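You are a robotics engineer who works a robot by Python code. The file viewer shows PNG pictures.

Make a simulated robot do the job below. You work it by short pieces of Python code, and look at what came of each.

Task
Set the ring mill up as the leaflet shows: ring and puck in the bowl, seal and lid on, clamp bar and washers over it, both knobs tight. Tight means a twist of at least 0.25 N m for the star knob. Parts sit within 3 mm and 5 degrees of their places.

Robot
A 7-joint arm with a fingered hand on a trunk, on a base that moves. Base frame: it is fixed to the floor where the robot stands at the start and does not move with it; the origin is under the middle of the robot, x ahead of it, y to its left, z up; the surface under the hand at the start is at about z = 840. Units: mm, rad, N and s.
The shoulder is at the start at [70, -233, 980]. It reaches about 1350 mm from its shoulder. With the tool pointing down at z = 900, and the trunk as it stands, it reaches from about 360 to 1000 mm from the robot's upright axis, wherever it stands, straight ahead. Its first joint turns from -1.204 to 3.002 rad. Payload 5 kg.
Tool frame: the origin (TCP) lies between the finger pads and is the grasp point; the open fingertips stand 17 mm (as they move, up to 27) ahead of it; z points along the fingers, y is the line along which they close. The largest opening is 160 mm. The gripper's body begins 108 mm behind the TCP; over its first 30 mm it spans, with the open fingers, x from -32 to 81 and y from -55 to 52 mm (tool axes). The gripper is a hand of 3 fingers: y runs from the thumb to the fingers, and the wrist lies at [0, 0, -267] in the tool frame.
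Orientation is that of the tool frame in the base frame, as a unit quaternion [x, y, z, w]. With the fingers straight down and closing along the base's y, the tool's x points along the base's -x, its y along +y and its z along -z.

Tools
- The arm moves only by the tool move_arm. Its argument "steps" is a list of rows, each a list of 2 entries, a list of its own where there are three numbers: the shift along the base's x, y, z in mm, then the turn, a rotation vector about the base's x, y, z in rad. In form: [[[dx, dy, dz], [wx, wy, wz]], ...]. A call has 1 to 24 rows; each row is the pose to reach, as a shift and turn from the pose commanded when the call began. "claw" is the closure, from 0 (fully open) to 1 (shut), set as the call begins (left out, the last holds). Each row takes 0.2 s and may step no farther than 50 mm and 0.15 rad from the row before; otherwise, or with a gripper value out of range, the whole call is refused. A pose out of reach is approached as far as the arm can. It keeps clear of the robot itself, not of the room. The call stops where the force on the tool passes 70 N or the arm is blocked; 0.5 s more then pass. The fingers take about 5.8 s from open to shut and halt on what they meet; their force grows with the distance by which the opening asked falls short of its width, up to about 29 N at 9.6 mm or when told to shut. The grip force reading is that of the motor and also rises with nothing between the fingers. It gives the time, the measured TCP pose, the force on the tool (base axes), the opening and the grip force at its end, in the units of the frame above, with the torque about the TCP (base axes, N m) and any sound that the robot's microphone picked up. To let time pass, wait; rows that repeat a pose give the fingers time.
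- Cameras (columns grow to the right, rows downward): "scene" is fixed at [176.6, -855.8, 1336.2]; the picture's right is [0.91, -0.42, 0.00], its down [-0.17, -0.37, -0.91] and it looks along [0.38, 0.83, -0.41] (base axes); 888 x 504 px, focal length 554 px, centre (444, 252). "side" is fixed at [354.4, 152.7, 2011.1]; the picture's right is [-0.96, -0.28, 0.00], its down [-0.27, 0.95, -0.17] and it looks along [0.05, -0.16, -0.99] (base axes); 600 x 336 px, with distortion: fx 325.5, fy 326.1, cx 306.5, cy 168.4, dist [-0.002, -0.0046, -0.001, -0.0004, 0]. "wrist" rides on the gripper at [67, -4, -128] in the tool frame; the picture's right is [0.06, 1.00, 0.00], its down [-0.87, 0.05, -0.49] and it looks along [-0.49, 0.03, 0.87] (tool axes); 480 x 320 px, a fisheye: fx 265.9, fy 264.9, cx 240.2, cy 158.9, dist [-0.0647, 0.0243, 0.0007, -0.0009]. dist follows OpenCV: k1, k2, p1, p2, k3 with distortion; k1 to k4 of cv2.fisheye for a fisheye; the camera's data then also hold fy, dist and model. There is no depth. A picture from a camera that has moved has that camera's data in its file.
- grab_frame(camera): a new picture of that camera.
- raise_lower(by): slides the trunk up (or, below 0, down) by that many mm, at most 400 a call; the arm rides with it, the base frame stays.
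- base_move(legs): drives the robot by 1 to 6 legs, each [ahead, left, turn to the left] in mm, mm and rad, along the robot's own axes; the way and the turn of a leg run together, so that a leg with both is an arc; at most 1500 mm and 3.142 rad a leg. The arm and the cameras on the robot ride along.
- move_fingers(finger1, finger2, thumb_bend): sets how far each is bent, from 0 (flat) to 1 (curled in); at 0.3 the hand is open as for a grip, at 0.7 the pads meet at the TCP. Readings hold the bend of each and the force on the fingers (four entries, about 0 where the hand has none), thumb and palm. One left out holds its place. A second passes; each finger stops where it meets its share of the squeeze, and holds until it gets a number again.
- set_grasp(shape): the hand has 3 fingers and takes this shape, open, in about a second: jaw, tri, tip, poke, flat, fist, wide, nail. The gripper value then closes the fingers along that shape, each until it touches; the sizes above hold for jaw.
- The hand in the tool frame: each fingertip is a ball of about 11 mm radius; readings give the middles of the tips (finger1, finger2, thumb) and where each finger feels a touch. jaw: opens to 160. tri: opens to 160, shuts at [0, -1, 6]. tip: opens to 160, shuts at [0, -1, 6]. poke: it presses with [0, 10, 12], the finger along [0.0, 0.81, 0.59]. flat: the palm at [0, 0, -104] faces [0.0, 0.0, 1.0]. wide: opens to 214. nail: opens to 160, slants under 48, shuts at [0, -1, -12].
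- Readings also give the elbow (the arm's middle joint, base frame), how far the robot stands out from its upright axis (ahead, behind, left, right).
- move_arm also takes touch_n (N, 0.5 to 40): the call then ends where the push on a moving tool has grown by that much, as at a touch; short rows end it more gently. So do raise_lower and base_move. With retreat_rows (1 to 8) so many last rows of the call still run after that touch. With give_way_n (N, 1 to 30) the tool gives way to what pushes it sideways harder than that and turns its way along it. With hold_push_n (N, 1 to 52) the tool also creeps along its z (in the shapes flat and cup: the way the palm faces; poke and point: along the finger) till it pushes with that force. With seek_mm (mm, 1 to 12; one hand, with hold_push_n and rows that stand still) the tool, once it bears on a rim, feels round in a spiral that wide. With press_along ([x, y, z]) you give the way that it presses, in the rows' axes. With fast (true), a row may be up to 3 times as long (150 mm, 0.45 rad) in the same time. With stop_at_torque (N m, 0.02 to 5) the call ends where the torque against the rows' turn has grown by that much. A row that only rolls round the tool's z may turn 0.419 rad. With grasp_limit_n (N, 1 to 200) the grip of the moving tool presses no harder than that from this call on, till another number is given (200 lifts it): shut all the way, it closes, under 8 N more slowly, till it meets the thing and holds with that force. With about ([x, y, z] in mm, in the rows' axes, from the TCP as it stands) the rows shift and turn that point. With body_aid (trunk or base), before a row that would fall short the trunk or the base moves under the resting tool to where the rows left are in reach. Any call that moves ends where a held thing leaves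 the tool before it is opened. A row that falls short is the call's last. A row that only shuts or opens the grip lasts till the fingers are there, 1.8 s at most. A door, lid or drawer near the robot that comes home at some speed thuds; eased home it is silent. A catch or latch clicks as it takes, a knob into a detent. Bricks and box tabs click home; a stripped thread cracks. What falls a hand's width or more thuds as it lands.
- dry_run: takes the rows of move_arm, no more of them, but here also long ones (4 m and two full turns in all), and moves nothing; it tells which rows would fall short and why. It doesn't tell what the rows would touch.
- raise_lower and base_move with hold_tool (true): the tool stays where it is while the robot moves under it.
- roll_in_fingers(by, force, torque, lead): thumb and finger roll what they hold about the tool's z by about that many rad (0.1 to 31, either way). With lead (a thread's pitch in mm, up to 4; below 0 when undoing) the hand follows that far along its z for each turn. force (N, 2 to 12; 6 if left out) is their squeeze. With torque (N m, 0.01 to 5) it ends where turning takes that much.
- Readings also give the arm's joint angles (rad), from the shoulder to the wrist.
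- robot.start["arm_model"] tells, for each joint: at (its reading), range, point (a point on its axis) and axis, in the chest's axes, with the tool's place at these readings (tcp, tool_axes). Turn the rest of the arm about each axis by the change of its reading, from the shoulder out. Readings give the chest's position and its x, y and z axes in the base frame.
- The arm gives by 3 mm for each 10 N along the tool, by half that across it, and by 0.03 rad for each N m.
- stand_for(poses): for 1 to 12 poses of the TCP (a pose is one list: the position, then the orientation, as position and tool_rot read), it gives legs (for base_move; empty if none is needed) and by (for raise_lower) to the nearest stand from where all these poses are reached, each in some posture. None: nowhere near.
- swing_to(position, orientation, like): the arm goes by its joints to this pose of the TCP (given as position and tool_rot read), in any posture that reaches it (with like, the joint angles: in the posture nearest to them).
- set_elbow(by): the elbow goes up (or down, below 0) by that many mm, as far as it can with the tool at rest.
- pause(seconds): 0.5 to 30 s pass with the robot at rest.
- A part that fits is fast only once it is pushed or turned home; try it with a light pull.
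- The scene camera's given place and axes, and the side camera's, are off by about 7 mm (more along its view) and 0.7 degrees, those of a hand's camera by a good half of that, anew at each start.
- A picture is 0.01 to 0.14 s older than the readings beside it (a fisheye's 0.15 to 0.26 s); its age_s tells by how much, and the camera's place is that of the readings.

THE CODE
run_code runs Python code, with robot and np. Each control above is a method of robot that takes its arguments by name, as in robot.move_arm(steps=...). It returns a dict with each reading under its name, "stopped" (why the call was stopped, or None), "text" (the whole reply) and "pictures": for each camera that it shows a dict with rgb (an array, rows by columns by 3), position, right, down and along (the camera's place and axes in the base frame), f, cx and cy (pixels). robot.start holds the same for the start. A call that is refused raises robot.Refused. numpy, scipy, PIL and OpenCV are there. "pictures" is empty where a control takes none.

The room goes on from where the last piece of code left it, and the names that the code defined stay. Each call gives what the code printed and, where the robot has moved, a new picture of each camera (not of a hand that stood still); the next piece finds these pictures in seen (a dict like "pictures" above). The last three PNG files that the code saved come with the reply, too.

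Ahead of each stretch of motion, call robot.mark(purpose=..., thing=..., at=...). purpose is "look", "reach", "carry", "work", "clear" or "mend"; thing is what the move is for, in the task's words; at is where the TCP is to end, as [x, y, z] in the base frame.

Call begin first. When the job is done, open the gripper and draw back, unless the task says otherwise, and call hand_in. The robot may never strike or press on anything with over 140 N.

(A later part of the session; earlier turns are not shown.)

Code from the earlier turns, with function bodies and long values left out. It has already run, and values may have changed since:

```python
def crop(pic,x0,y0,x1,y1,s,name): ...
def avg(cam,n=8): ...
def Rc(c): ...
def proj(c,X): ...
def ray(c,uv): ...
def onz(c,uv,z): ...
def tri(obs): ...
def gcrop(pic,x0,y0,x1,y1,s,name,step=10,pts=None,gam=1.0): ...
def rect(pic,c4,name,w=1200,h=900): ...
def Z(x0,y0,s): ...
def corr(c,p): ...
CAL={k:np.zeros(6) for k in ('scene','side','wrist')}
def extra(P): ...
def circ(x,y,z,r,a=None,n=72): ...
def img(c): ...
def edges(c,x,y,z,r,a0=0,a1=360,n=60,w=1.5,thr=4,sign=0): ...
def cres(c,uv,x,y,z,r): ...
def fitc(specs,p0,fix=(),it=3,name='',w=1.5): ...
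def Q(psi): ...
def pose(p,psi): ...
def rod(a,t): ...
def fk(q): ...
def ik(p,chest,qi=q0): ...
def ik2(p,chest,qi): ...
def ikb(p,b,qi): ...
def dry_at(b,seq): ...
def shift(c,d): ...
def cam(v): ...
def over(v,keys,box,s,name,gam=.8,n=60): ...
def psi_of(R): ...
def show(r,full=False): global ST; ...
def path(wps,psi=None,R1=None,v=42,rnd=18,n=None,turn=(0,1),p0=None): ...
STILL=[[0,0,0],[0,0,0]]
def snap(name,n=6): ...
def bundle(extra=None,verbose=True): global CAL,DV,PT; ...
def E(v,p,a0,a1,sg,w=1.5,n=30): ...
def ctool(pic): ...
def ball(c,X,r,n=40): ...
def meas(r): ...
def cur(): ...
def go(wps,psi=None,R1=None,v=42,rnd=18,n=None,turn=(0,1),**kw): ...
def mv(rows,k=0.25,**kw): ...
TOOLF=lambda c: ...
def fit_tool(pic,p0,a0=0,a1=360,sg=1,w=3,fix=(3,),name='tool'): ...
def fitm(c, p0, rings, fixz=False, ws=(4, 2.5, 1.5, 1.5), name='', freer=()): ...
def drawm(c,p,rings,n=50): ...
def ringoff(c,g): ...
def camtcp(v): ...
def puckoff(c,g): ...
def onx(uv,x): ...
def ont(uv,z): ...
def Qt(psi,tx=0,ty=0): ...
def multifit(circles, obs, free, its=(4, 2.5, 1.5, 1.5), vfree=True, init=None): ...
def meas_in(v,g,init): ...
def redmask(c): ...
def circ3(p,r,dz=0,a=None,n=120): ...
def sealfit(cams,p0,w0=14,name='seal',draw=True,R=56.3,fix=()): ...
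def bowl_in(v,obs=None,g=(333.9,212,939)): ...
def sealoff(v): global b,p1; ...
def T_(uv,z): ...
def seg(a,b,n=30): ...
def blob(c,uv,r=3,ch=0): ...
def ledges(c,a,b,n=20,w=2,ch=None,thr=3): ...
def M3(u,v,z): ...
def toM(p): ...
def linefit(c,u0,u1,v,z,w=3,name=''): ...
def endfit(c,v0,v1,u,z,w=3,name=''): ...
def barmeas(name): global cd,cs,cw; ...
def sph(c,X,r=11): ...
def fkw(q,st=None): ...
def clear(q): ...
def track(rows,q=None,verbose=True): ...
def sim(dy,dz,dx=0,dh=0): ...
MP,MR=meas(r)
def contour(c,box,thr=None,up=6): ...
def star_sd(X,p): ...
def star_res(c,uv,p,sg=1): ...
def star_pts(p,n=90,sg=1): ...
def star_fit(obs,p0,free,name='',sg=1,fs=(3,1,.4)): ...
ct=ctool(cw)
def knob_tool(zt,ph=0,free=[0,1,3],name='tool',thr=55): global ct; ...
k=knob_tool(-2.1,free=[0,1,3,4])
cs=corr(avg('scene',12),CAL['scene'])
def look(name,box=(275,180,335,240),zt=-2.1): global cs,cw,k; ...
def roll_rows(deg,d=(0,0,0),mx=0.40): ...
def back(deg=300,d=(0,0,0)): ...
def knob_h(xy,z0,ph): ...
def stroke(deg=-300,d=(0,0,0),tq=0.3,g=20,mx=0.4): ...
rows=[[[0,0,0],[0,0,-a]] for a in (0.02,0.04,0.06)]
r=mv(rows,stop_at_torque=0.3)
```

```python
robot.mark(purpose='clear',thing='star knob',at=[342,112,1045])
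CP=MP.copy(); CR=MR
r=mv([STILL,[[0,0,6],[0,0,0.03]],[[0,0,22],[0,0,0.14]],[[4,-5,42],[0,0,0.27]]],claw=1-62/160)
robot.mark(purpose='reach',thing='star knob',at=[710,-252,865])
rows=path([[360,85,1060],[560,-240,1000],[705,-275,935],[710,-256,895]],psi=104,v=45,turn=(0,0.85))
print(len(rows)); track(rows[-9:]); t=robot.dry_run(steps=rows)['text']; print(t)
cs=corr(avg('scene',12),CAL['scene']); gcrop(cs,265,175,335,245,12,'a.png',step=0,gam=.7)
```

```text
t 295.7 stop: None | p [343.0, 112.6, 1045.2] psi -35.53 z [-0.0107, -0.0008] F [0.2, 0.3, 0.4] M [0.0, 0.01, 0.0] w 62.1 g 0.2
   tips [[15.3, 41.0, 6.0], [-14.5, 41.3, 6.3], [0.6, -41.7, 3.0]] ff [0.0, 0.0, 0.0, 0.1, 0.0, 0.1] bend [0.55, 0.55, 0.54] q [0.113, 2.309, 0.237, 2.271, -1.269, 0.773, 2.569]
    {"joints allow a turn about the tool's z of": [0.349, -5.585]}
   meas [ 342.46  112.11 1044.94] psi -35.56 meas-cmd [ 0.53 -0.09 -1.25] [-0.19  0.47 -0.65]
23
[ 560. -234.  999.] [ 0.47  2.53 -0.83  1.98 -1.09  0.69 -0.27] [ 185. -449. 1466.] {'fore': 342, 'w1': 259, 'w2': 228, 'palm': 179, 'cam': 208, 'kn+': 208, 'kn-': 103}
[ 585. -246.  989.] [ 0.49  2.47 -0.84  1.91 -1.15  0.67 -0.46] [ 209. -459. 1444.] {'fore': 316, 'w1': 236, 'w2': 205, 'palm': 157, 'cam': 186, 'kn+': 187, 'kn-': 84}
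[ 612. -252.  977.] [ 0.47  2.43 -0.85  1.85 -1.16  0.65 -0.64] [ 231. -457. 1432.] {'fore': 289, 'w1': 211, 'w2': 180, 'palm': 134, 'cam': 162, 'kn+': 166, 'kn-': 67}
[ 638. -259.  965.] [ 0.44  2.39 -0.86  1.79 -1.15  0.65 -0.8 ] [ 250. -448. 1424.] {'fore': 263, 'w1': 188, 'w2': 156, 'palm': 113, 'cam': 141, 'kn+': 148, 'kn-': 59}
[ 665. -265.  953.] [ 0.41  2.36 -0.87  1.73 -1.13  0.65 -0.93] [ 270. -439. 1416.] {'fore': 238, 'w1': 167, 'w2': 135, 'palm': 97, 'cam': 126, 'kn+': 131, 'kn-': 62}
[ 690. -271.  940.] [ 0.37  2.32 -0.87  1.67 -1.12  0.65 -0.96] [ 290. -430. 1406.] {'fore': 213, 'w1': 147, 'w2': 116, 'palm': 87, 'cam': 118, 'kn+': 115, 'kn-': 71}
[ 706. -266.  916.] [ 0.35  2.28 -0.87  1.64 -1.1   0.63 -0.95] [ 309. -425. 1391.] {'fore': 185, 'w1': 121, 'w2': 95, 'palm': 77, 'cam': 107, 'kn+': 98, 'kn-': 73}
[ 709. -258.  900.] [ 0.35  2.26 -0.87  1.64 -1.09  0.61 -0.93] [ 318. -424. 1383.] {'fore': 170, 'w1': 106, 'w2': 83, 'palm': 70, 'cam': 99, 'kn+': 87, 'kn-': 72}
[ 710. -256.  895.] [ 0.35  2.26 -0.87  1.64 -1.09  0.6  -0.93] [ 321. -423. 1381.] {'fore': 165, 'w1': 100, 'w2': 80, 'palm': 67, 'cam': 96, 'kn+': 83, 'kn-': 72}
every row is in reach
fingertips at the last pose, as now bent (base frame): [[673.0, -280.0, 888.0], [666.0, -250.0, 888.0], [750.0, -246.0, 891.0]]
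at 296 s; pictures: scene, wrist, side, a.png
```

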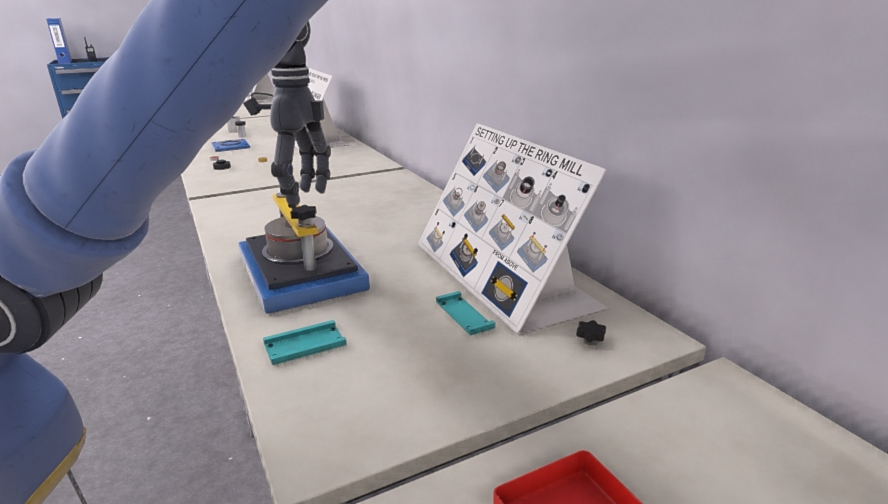

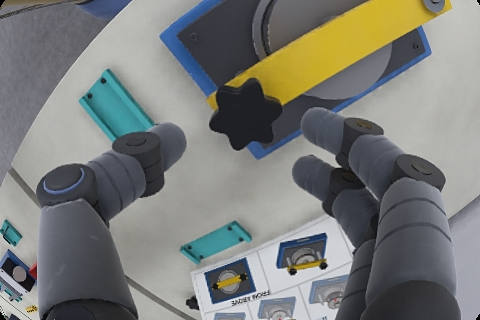

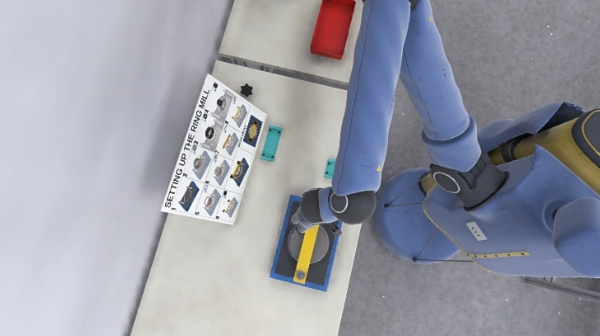

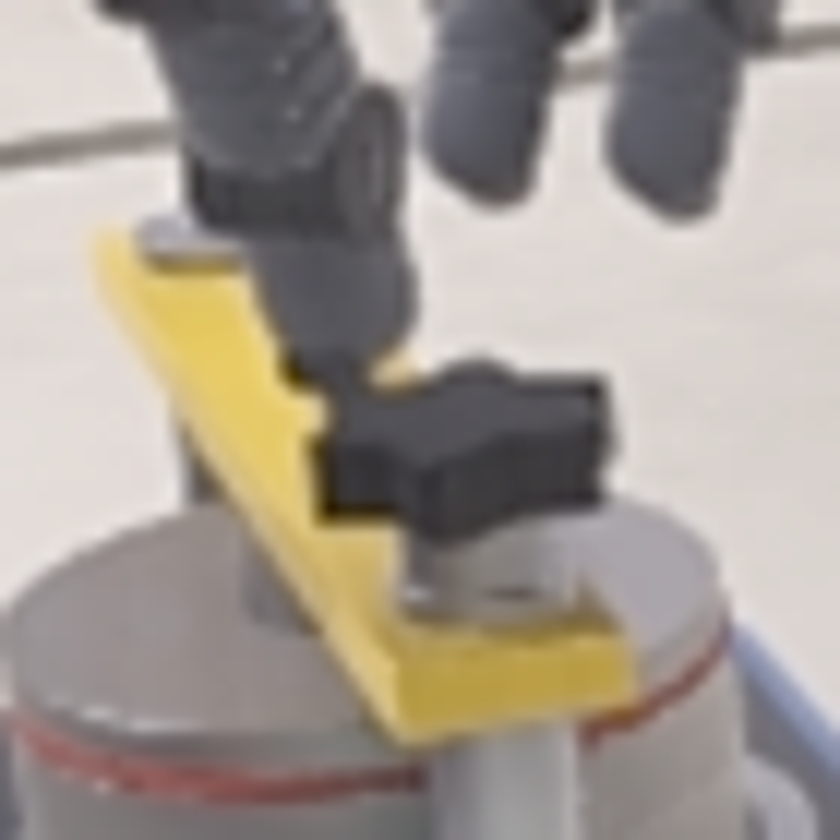

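```python
r=go([[360,85,1060],[555,-250,1000],[705,-280,935],[710,-256,893]],psi=104,v=45,turn=(0,0.85))
print(clear(r['joint angles']))
cw=snap('W94',8); tc,tR=camtcp('W94')
uv=proj(cw,np.array([[710,-251.5,864]]))[0]; box=(int(uv[0]-50),int(uv[1]-55),int(uv[0]+50),int(uv[1]+52))
k0=np.array([710,-251.5,866,43.8,20.8,3.4,12])
k=star_fit([(cw,contour(cw,box,thr=60))],k0,[0,1,3,4,5],'far wrist'); print(tc,k[:3]-tc)
gcrop(cw,120,50,360,230,4,'c.png',step=0,gam=.6,pts=proj(cw,star_pts(k)))
```

```text
t 300.6 stop: None | p [708.6, -256.5, 891.8] psi 103.24 z [-0.0031, 0.0025] F [0.2, 0.1, -1.2] M [0.0, 0.01, 0.03] w 62.1 g 0.2
   tips [[15.3, 41.0, 6.0], [-14.5, 41.3, 6.3], [0.6, -41.7, 3.0]] ff [0.0, 0.0, 0.0, 0.0, 0.1, 0.0] bend [0.55, 0.55, 0.54] q [0.342, 2.274, -0.878, 1.667, -1.063, 0.607, -0.894]
    {"joints allow a turn about the tool's z of": [4.014, -2.618]}
   meas [ 708.63 -256.11  892.35] psi 103.26 meas-cmd [-1.37 -0.11 -0.65] [ 0.14  0.16 -0.74]
{'fore': 171, 'w1': 105, 'w2': 83, 'palm': 67, 'cam': 97, 'kn+': 86, 'kn-': 70}
far wrist [ 709.37 -254.26  866.     44.2    20.54    3.39   12.  ] med 0.17
[ 708.66 -255.72  892.9 ] [  0.71   1.46 -26.9 ]
at 301 s; pictures: scene, wrist, side, c.png
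```

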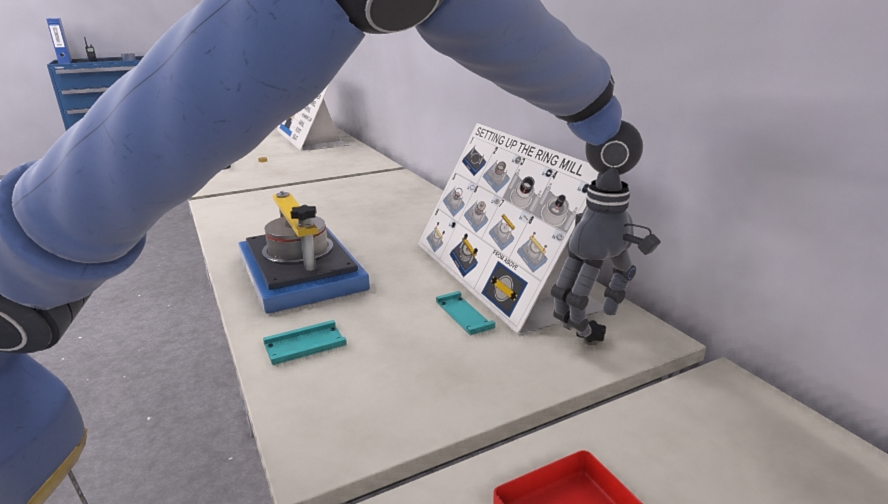

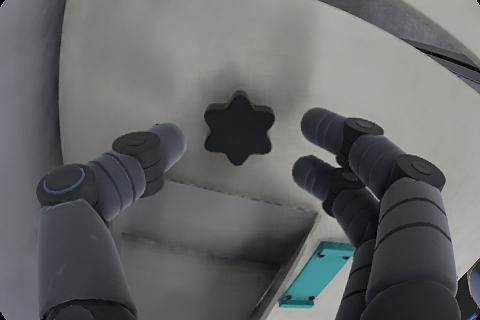

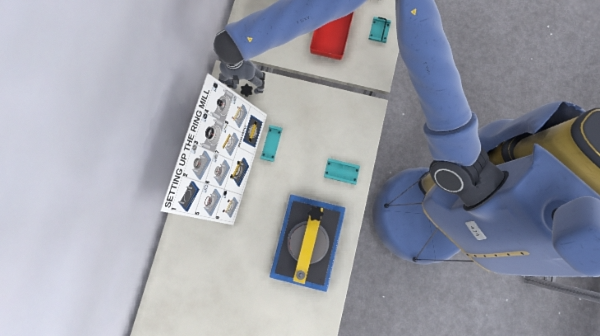

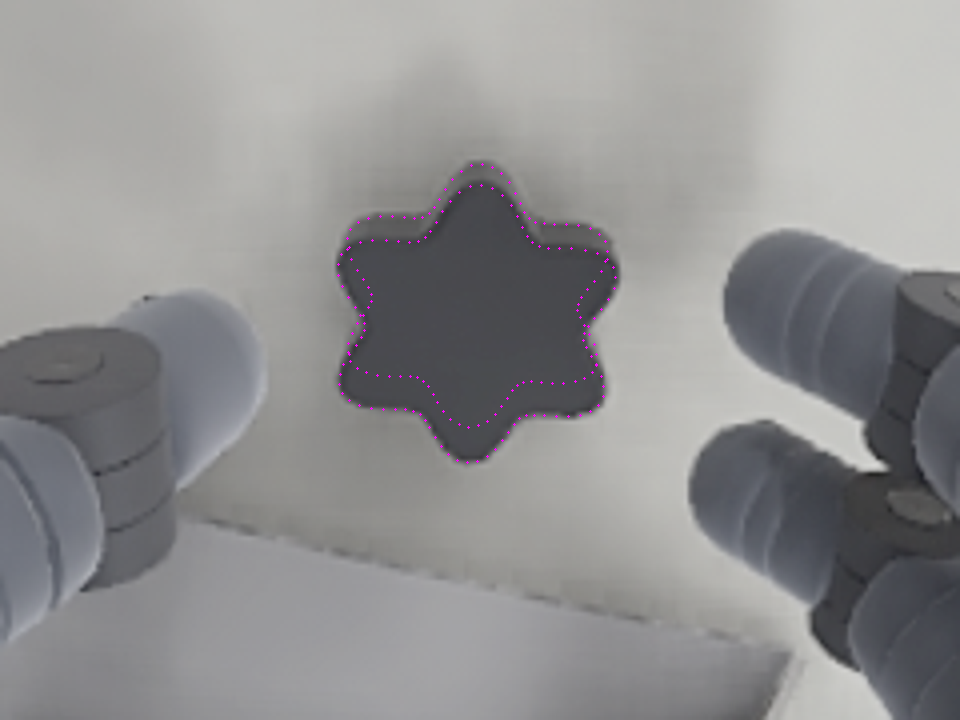

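```python
CP=MP.copy(); CR=MR
r=go([[MP[0]+1.2,MP[1]+1.8,880],[MP[0]+1.2,MP[1]+1.8,864.0]],psi=104.2,n=4,rnd=4)
cw=snap('W95',6); k=knob_tool(MP[2]-865.5,free=[0,1,3,4])
assert np.hypot(k[0],k[1]-.8)<2.5 and np.linalg.norm(r['contact_force'])<2.5
r=mv([STILL],claw=1,grasp_limit_n=18)
assert r['grasp_force']>10 and r['width']>30
robot.mark(purpose='carry',thing='star knob',at=[330.5,306.4,1012])
r=mv([[[0,y,z],[0,0,0]] for y,z in ((0,5),(-3,16),(-9,30))])
cw=snap('W96',8); k=knob_tool(-1.5,free=[0,1,3,4])
gcrop(cw,140,80,340,230,5,'c.png',step=0,gam=.6,pts=proj(ct,star_pts(k,sg=-1)))
rows=path([[700,-282,935],[560,-250,1005],[420,60,1075],[335,290,1062],[330,306.4,1045],[330,306.4,1021]],psi=250,v=49,turn=(0.12,1))
print(len(rows),np.abs(np.diff(np.array(rows)[:,1,2])).max(),np.linalg.norm(np.diff(np.array(rows)[:,0],axis=0),axis=1).max()); track(rows)
```

```text
t 301.7 stop: None | p [710.8, -254.5, 863.7] psi 104.13 z [0.0044, -0.0009] F [-0.4, 0.6, 0.1] M [-0.01, 0.04, 0.01] w 62.1 g 0.1
   tips [[15.3, 41.0, 6.0], [-14.5, 41.3, 6.3], [0.6, -41.7, 3.0]] ff [0.0, 0.0, 0.0, 0.1, 0.1, 0.1] bend [0.55, 0.55, 0.54] q [0.349, 2.244, -0.901, 1.682, -1.037, 0.564, -0.887]
    {"joints allow a turn about the tool's z of": [4.014, -2.618]}
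   meas [ 710.42 -254.23  863.61] psi 104.13 meas-cmd [ 0.59  0.07 -0.39] [-0.1  -0.27 -0.07]
tool [ 1.12  1.05 -1.89  0.2  20.72  3.4  12.  ] 144 med 0.10
t 303.6 stop: None | p [710.9, -254.4, 864.0] psi 104.13 z [0.0044, -0.0009] F [-0.1, -0.2, -1.3] M [-0.02, -0.02, 0.02] w 39.3 g 18.3
   tips [[14.6, 28.7, 5.7], [-14.4, 28.3, 6.3], [-0.1, -30.1, 4.3]] ff [6.7, 8.7, 0.1, 0.1, 15.7, 0.0] bend [0.61, 0.61, 0.6] q [0.349, 2.244, -0.901, 1.682, -1.037, 0.564, -0.887]
    {'mean force': [-0.3, -0.08, 0.15], 'touch': [[11.1, 22.8, 6.3], [-13.7, 20.8, 5.4], [0.4, -21.8, 3.8]], "joints allow a turn about the tool's z of": [4.014, -2.618]}
   meas [ 710.56 -254.12  863.91] psi 104.13 meas-cmd [0.59 0.17 0.01] [-0.07 -0.22 -0.05]
t 304.7 stop: None | p [710.1, -262.4, 892.9] psi 104.13 z [0.0044, -0.0009] F [0.0, -0.2, -1.0] M [0.01, -0.05, 0.0] w 39.3 g 18.4
   tips [[14.6, 28.7, 5.7], [-14.4, 28.3, 6.3], [-0.1, -30.1, 4.3]] ff [6.7, 8.8, 0.0, 0.0, 16.1, 0.1] bend [0.61, 0.61, 0.6] q [0.342, 2.279, -0.888, 1.663, -1.054, 0.607, -0.915]
    {'touch': [[10.7, 22.2, 6.0], [-14.0, 21.9, 6.4], [-0.4, -22.2, 4.3]], "joints allow a turn about the tool's z of": [4.014, -2.618]}
   meas [ 710.58 -262.71  893.65] psi 104.15 meas-cmd [ 0.46  0.54 -0.26] [-0.02 -0.16 -0.02]
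tool [-0.16  0.4  -1.5   1.58 21.16  3.4  12.  ] 138 med 0.12
23 0.13905765513647594 39.93691417032441
[ 708. -267.  903.] [ 0.34  2.28 -0.89  1.65 -1.06  0.62 -0.93] [ 314. -425. 1392.] {'fore': 175, 'w1': 114, 'w2': 92, 'palm': 78, 'cam': 107, 'kn+': 96, 'kn-': 78}
[ 698. -277.  929.] [ 0.36  2.32 -0.89  1.66 -1.08  0.65 -0.95] [ 296. -429. 1406.] {'fore': 203, 'w1': 141, 'w2': 113, 'palm': 90, 'cam': 121, 'kn+': 115, 'kn-': 79}
[ 666. -274.  952.] [ 0.41  2.37 -0.89  1.73 -1.12  0.65 -0.93] [ 269. -442. 1418.] {'fore': 238, 'w1': 170, 'w2': 139, 'palm': 103, 'cam': 133, 'kn+': 136, 'kn-': 71}
[ 631. -266.  969.] [ 0.46  2.41 -0.87  1.81 -1.15  0.64 -0.97] [ 243. -457. 1426.] {'fore': 273, 'w1': 199, 'w2': 168, 'palm': 125, 'cam': 149, 'kn+': 163, 'kn-': 54}
[ 596. -258.  987.] [ 0.51  2.44 -0.84  1.89 -1.19  0.65 -1.08] [ 218. -472. 1431.] {'fore': 308, 'w1': 231, 'w2': 200, 'palm': 153, 'cam': 170, 'kn+': 193, 'kn-': 61}
[ 563. -245. 1004.] [ 0.56  2.47 -0.79  1.96 -1.24  0.65 -1.18] [ 199. -486. 1431.] {'fore': 343, 'w1': 262, 'w2': 231, 'palm': 182, 'cam': 188, 'kn+': 220, 'kn-': 91}
[ 543. -212. 1014.] [ 0.56  2.46 -0.72  2.01 -1.27  0.66 -1.24] [ 200. -485. 1431.] {'fore': 365, 'w1': 279, 'w2': 248, 'palm': 197, 'cam': 180, 'kn+': 226, 'kn-': 117}
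[ 527. -176. 1022.] [ 0.54  2.45 -0.64  2.04 -1.28  0.67 -1.3 ] [ 207. -477. 1434.] {'fore': 384, 'w1': 296, 'w2': 265, 'palm': 214, 'cam': 177, 'kn+': 230, 'kn-': 141}
[ 511. -141. 1030.] [ 0.51  2.44 -0.56  2.08 -1.28  0.69 -1.36] [ 215. -466. 1438.] {'fore': 402, 'w1': 313, 'w2': 282, 'palm': 231, 'cam': 186, 'kn+': 237, 'kn-': 166}
[ 494. -105. 1038.] [ 0.47  2.43 -0.47  2.1  -1.28  0.71 -1.42] [ 224. -453. 1444.] {'fore': 421, 'w1': 330, 'w2': 300, 'palm': 249, 'cam': 199, 'kn+': 246, 'kn-': 192}
[ 478.  -69. 1046.] [ 0.43  2.43 -0.38  2.12 -1.27  0.73 -1.47] [ 233. -437. 1450.] {'fore': 439, 'w1': 347, 'w2': 317, 'palm': 266, 'cam': 213, 'kn+': 255, 'kn-': 217}
[ 462.  -34. 1054.] [ 0.38  2.42 -0.29  2.14 -1.26  0.75 -1.53] [ 243. -418. 1457.] {'fore': 457, 'w1': 364, 'w2': 335, 'palm': 284, 'cam': 229, 'kn+': 264, 'kn-': 244}
[ 446.    2. 1062.] [ 0.33  2.41 -0.19  2.15 -1.25  0.77 -1.59] [ 254. -398. 1464.] {'fore': 475, 'w1': 382, 'w2': 352, 'palm': 301, 'cam': 245, 'kn+': 272, 'kn-': 270}
[ 430.   38. 1070.] [ 0.26  2.41 -0.1   2.15 -1.25  0.79 -1.65] [ 264. -375. 1471.] {'fore': 492, 'w1': 399, 'w2': 369, 'palm': 319, 'cam': 263, 'kn+': 281, 'kn-': 297}
[ 415.   74. 1074.] [ 0.19  2.41  0.    2.14 -1.23  0.8  -1.71] [ 276. -349. 1477.] {'fore': 506, 'w1': 413, 'w2': 384, 'palm': 333, 'cam': 280, 'kn+': 287, 'kn-': 320}
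[ 401.  112. 1072.] [ 0.12  2.41  0.1   2.14 -1.22  0.8  -1.77] [ 290. -319. 1480.] {'fore': 515, 'w1': 423, 'w2': 395, 'palm': 344, 'cam': 293, 'kn+': 289, 'kn-': 339}
[ 387.  149. 1070.] [ 0.03  2.41  0.19  2.12 -1.2   0.8  -1.84] [ 303. -288. 1483.] {'fore': 524, 'w1': 433, 'w2': 405, 'palm': 355, 'cam': 308, 'kn+': 291, 'kn-': 358}
[ 373.  187. 1068.] [-0.05  2.42  0.28  2.1  -1.19  0.79 -1.91] [ 315. -254. 1484.] {'fore': 532, 'w1': 443, 'w2': 416, 'palm': 365, 'cam': 323, 'kn+': 294, 'kn-': 376}
[ 359.  224. 1066.] [-0.14  2.43  0.38  2.08 -1.19  0.79 -2.  ] [ 325. -219. 1484.] {'fore': 541, 'w1': 454, 'w2': 426, 'palm': 375, 'cam': 344, 'kn+': 298, 'kn-': 396}
[ 346.  261. 1063.] [-0.22  2.44  0.47  2.04 -1.19  0.78 -2.09] [ 334. -182. 1483.] {'fore': 550, 'w1': 465, 'w2': 438, 'palm': 387, 'cam': 370, 'kn+': 303, 'kn-': 416}
[ 333.  296. 1050.] [-0.31  2.46  0.55  2.02 -1.19  0.75 -2.18] [ 347. -145. 1475.] {'fore': 549, 'w1': 473, 'w2': 446, 'palm': 396, 'cam': 393, 'kn+': 304, 'kn-': 430}
[ 330.  305. 1029.] [-0.37  2.44  0.59  2.03 -1.2   0.71 -2.24] [ 362. -132. 1460.] {'fore': 531, 'w1': 466, 'w2': 439, 'palm': 389, 'cam': 394, 'kn+': 295, 'kn-': 425}
[ 330.  306. 1021.] [-0.39  2.42  0.61  2.03 -1.21  0.69 -2.26] [ 370. -129. 1452.] {'fore': 520, 'w1': 463, 'w2': 436, 'palm': 386, 'cam': 393, 'kn+': 292, 'kn-': 422}
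at 305 s; pictures: scene, wrist, side, c.png
```

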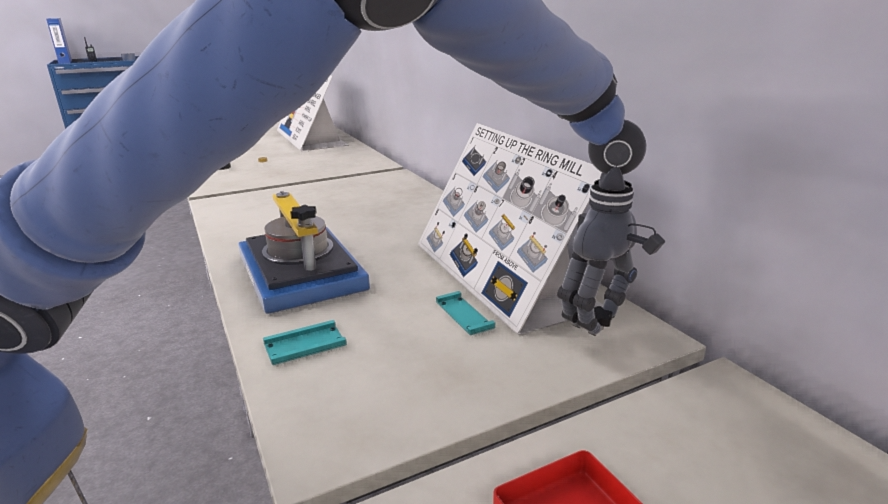

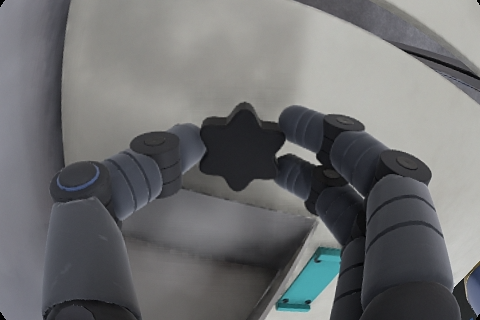

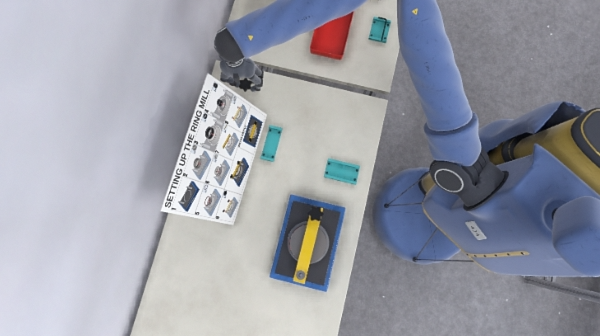

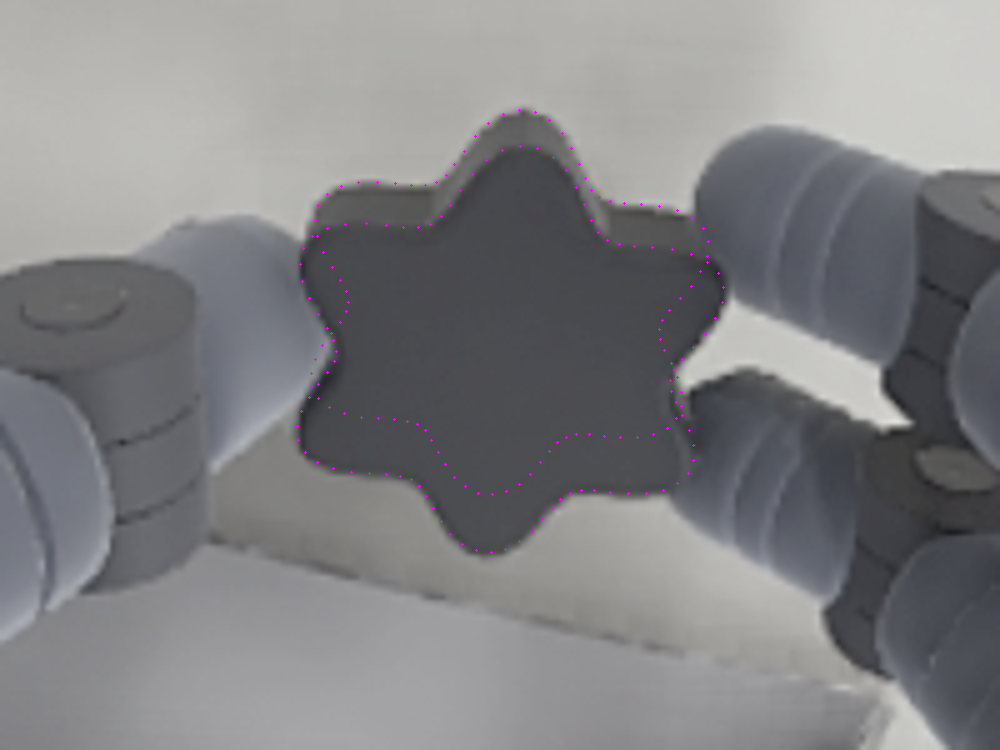

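```python
rows=path([[698,-290,935],[555,-262,1005],[420,60,1075],[335,290,1062],[330,306.0,1045],[330,306.0,1021]],psi=264,v=49,turn=(0.08,1),n=24)
A_=np.array(rows); print(len(rows),np.abs(np.diff(A_[:,1,2])).max(),np.linalg.norm(np.diff(A_[:,0],axis=0),axis=1).max())
q=None; mn=999
for row in rows[:8]:
    q=track([row],q,False); mn=min(mn,min(clear(q).values()))
print(mn); assert mn>50
t=robot.dry_run(steps=rows)['text']; print(t); assert t.startswith('every')
r=mv(rows)
cw=snap('W97',8); k=knob_tool(-2.1,free=[0,1,3,4])
cs=corr(avg('scene',12),CAL['scene'])
gcrop(cw,120,0,360,250,4,'c.png',step=0,gam=.7)
kb=MP+MR.apply(k[:3]); kk=np.array([kb[0],kb[1],kb[2],psi_of(MR)+180-k[3],20.8,3.4,12])
gcrop(cs,252,155,312,215,14,'a.png',step=0,gam=.7,pts=proj(cs,np.vstack([star_pts(kk),circ(kb[0],kb[1],kb[2]-26,11),circ(330.3,306.4,983,13.9)])))
```

```text
24 0.13909339025008371 38.74326134142295
58
every row is in reach
fingertips at the last pose, as now bent (base frame): [[361.0, 318.0, 1015.0], [358.0, 288.0, 1015.0], [299.0, 309.0, 1017.0]]
t 309.9 stop: None | p [330.8, 305.8, 1023.6] psi -96.16 z [-0.0015, -0.0013] F [0.3, 0.1, -0.4] M [-0.02, 0.01, -0.01] w 39.3 g 18.7
   tips [[14.6, 28.7, 5.7], [-14.4, 28.3, 6.3], [-0.1, -30.1, 4.3]] ff [6.7, 8.8, 0.1, 0.1, 15.9, 0.0] bend [0.61, 0.61, 0.6] q [-0.365, 2.431, 0.593, 2.042, -1.196, 0.705, -2.499]
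    {'touch': [[10.4, 22.4, 5.9], [-13.9, 21.8, 5.9], [-0.3, -22.9, 4.6]], "joints allow a turn about the tool's z of": [5.411, -0.524]}
   meas [ 330.39  305.61 1024.03] psi -96.16 meas-cmd [ 0.39 -0.39  3.03] [-0.02  0.04 -0.16]
tool [ 0.06  0.36 -2.1   1.67 21.08  3.4  12.  ] 142 med 0.13
at 310 s; pictures: scene, wrist, side, c.png, a.png
```

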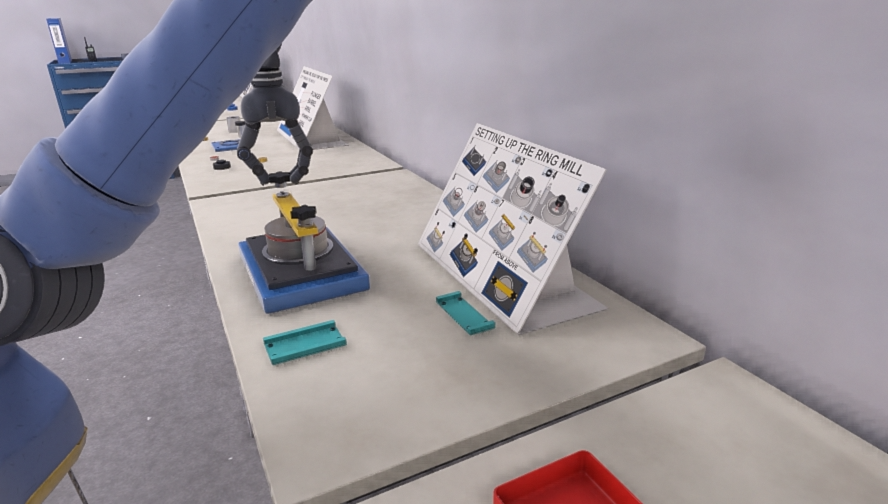

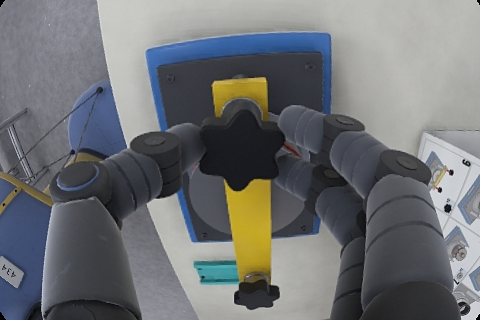

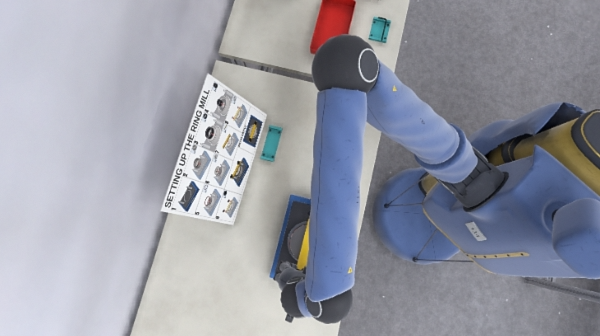

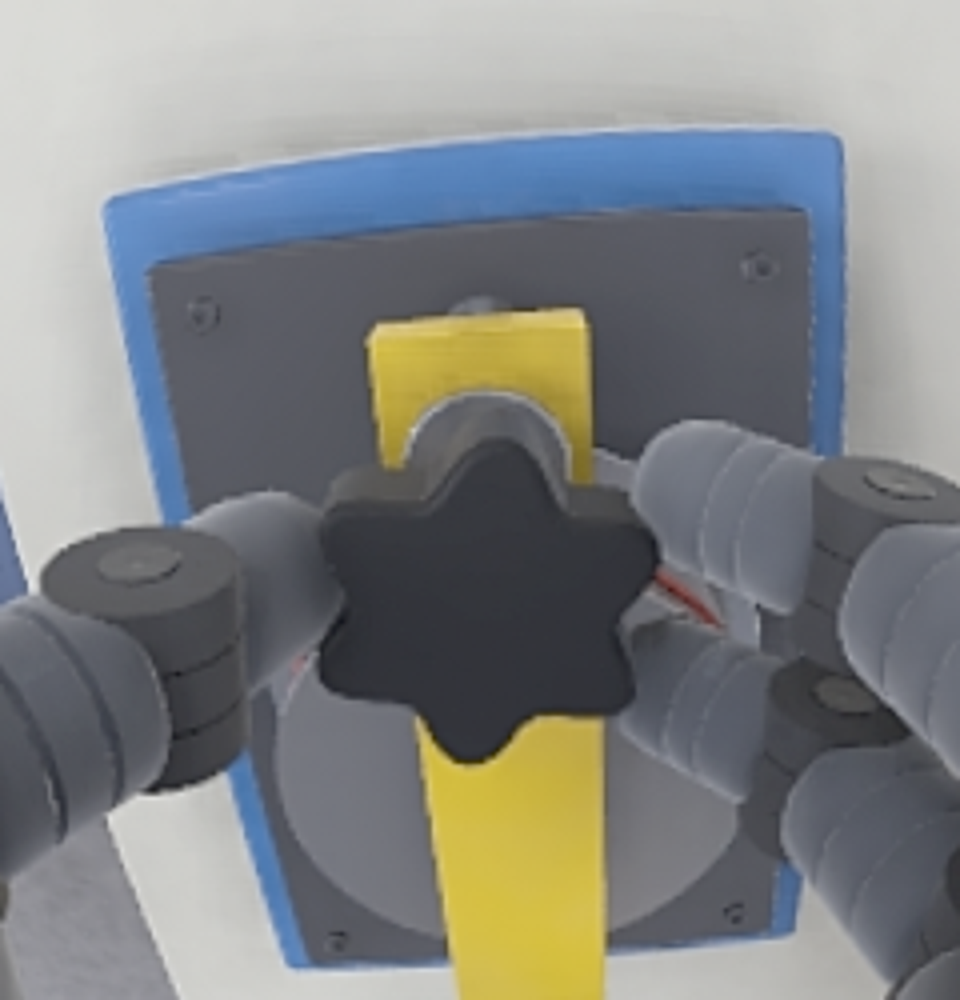

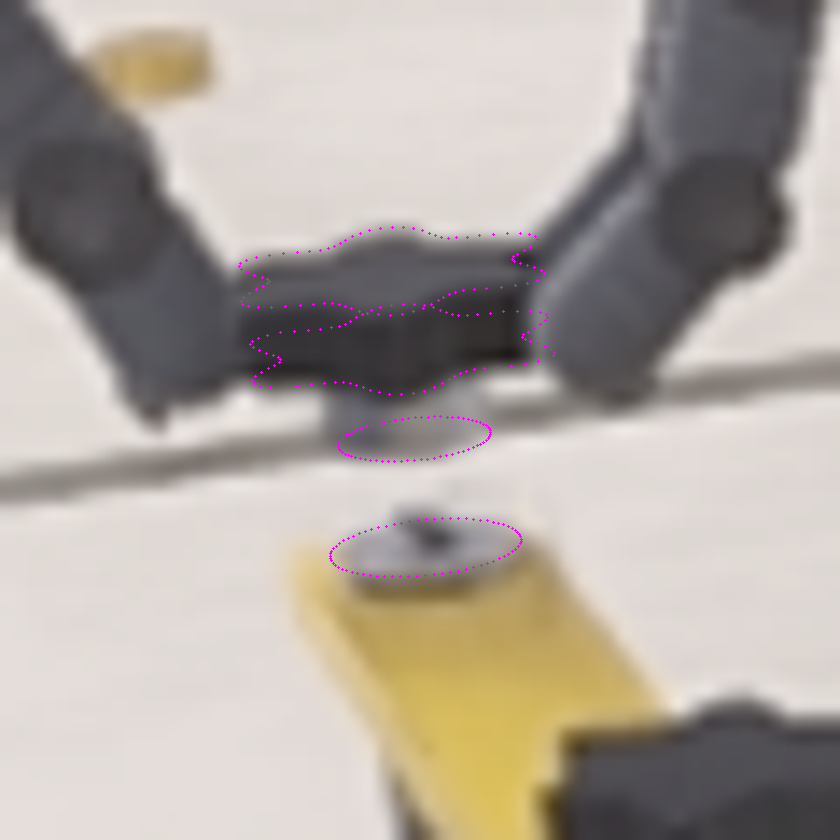

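```python
zw=MP[2]-983
p0=ont(Z(120,0,4)(487,392),zw)-[13.9,0,0]
pw2=fitm(ct,p0,[(0,13.9,-80,80,1)],fixz=True,name='washer+',ws=(2,1.5,1.5))
dz=MR.inv().apply([0,0,-1.]); off=pw2[:3]-(k[:3]+dz*(zw+2.1)); print('tool off',off,'base',MR.apply(off),'washer base',MP+MR.apply(pw2[:3]),'knob base',MP+MR.apply(k[:3]))
c72=cam('W72'); p=fitm(c72,[331,307,983],[(0,13.9,0,360,0)],fixz=True,name='washer L',freer=(0,)); pst=fitm(c72,[p[0],p[1],989.5],[(0,3.8,0,360,0)],fixz=True,name='stud L',freer=(0,),ws=(2,1.5,1.5))
gcrop(cw,225,260,290,320,12,'c.png',step=0,gam=.7)
```

```text
washer+ [ 2.87  0.48 41.03 13.9 ] n [39] med 0.31
tool off [2.79 0.1  0.  ] base [ 0.4   2.76 -0.  ] washer base [331.15 308.4  983.  ] knob base [ 330.75  305.64 1026.13]
washer L [331.1  306.79 983.    14.03] n [88] med 0.19
stud L [331.02 306.55 989.5    4.48] n [65] med 0.20
at 310 s; pictures: c.png
```

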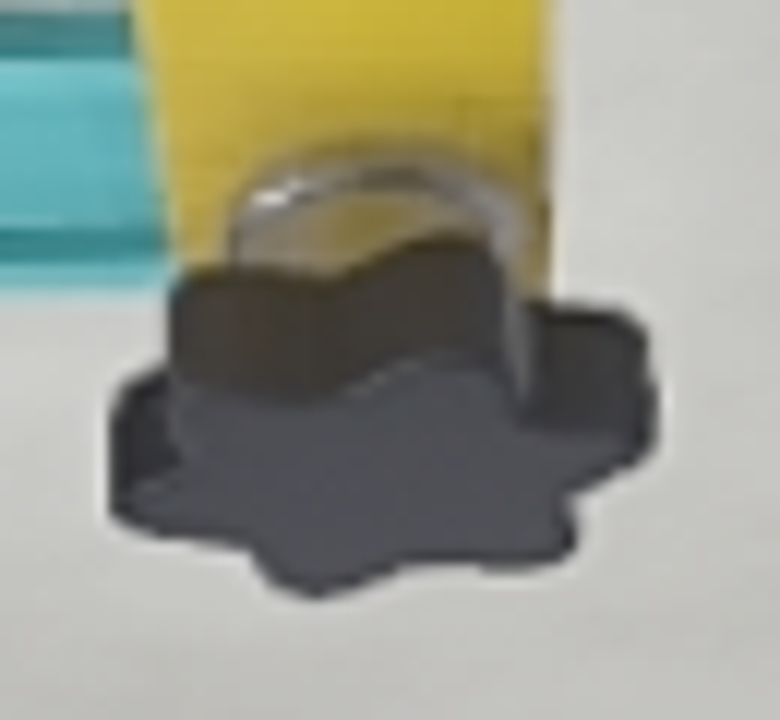

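```python
CP=MP.copy()
d=np.array([0.6,0.8,0])
rows=[[(d+[0,0,-z]).tolist(),[0,0,0]] for z in (3,6.5,9,10.5,12,13.5,15)]
r=mv(rows,touch_n=3)
BL=(252,160,312,220)
look('W98',BL)
```

```text
t 311.4 stop: stopped in row 5: the force on the tool changed by as much as was asked; the commanded pose now lies on the row's line, as far along as the tool got | p [331.4, 307.4, 1012.8] psi -96.16 z [0.0027, -0.003] F [-1.3, 4.2, 0.0] M [-0.07, -0.01, -0.01] w 38.6 g 18.1
   tips [[14.6, 28.7, 5.7], [-14.4, 28.3, 6.3], [-0.1, -30.1, 4.3]] ff [7.2, 8.7, 0.1, 0.1, 15.9, 0.0] bend [0.61, 0.61, 0.6] q [-0.377, 2.428, 0.588, 2.049, -1.18, 0.688, -2.489]
    {'touch': [[10.6, 22.0, 5.9], [-14.2, 20.1, 5.9], [-0.1, -22.4, 4.4]], "joints allow a turn about the tool's z of": [5.411, -0.524], 'stopped in row 5': "the force on the tool changed by as much as was asked; the commanded pose now lies on the row's line, as far along as the tool got"}
   meas [ 330.88  307.51 1012.94] psi -96.14 meas-cmd [-0.11  1.1   3.9 ] [-0.11 -0.05 -0.1 ]
   TEXT: ['touch: [[10.6, 22.0, 5.9], [-14.2, 20.1, 5.9], [-0.1, -22.4, 4.4]]', "joints allow a turn about the tool's z of: [5.411, -0.524]", "stopped in row 5: the force on the tool changed by as much as was asked; the commanded pose now lies on the row's line, as far along as the tool got"]
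tool [ 0.46  0.32 -2.1   1.59 21.05  3.4  12.  ] 142 med 0.13
at 311 s; pictures: scene, wrist, side, a.png
```

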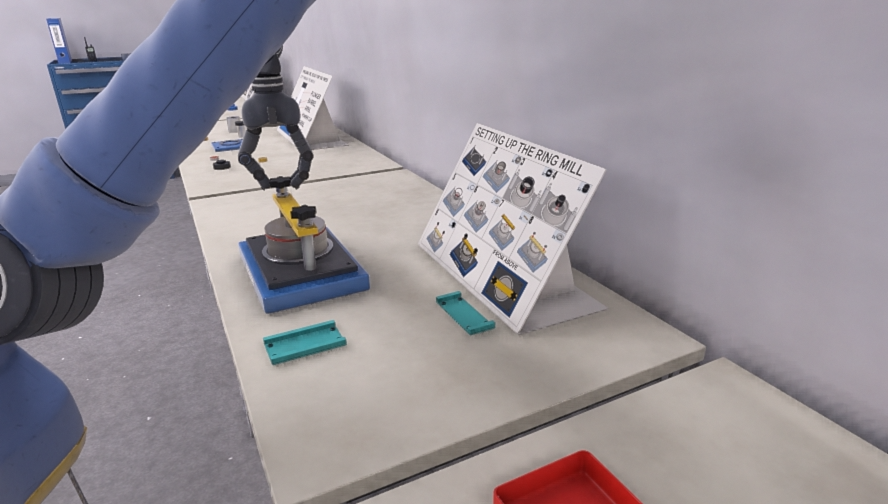

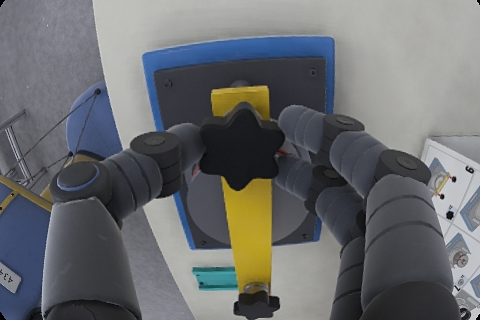

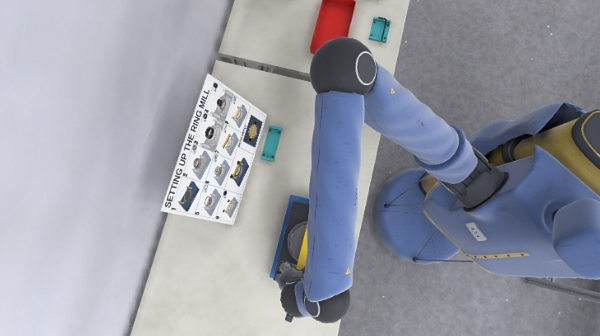

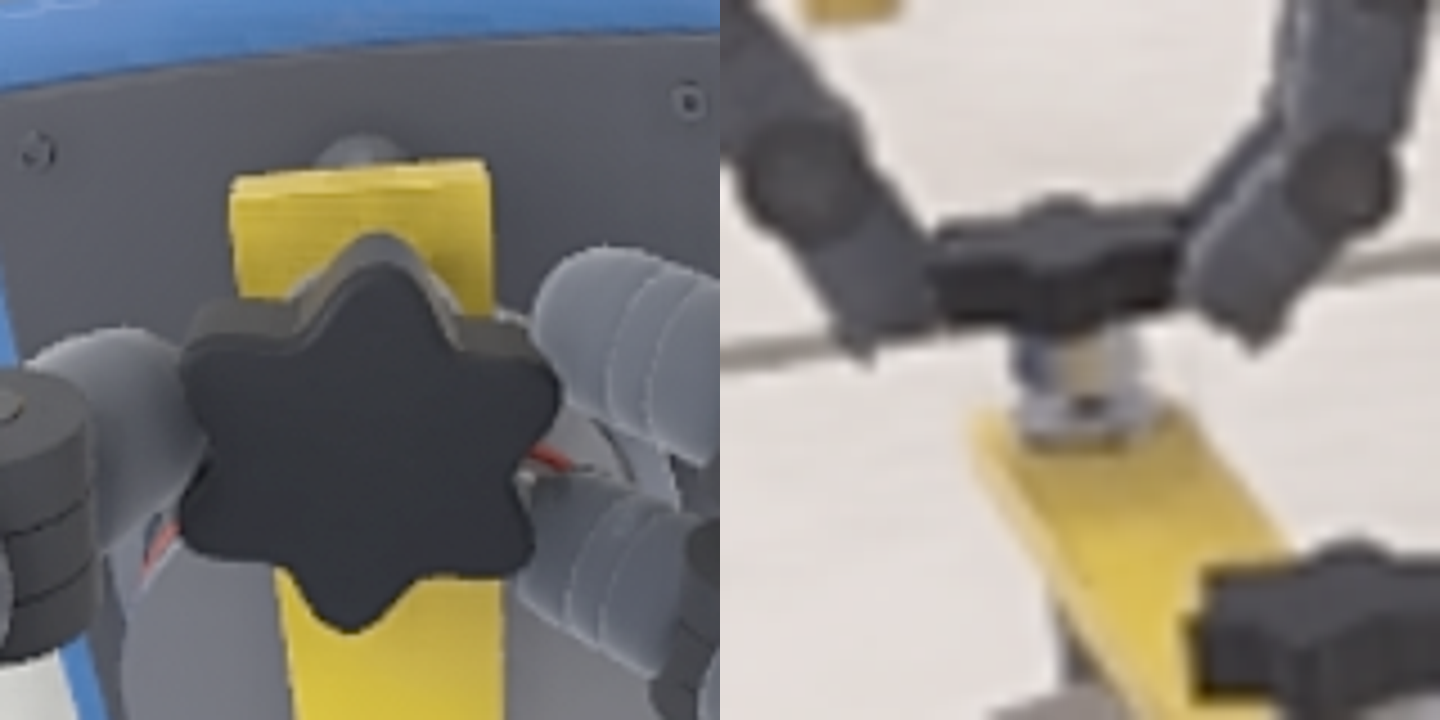

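```python
robot.mark(purpose='work',thing='star knob',at=[330.7,307.6,1005])
z0=MP[2]
rows=roll_rows(-300,(-0.2,0.5,0)); t=robot.dry_run(steps=rows)['text']; print(t); assert t.startswith('every')
r=mv(rows,hold_push_n=3,stop_at_torque=0.2)
print('dz',MP[2]-z0)
look('W99',BL)
```

```text
every row is in reach
fingertips at the last pose, as now bent (base frame): [[335.0, 340.0, 1007.0], [360.0, 322.0, 1007.0], [312.0, 282.0, 1009.0]]
t 316.2 stop: None | p [330.2, 307.7, 1010.9] psi -36.25 z [0.0006, 0.0019] F [-2.7, 2.3, 2.2] M [0.01, -0.06, 0.03] w 38.3 g 17.6
   tips [[14.6, 28.7, 5.7], [-14.4, 28.3, 6.3], [-0.1, -30.1, 4.3]] ff [8.0, 8.9, 0.1, 0.0, 16.8, 0.0] bend [0.61, 0.61, 0.6] q [-0.496, 2.33, 0.789, 2.039, -1.363, 0.63, 2.717]
    {'touch': [[10.9, 22.0, 6.6], [-13.8, 21.0, 6.4], [-0.1, -22.0, 3.7]], "joints allow a turn about the tool's z of": [0.175, -5.76]}
   meas [ 329.83  306.67 1011.13] psi -36.18 meas-cmd [-1.05 -0.71 -1.81] [ 0.08  0.12 -0.04]
   TEXT: ['touch: [[10.9, 22.0, 6.6], [-13.8, 21.0, 6.4], [-0.1, -22.0, 3.7]]', "joints allow a turn about the tool's z of: [0.175, -5.76]"]
dz -1.8088512708477538
tool [ 0.67  0.46 -2.1   1.4  21.06  3.4  12.  ] 140 med 0.14
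at 316 s; pictures: scene, wrist, side, a.png
```

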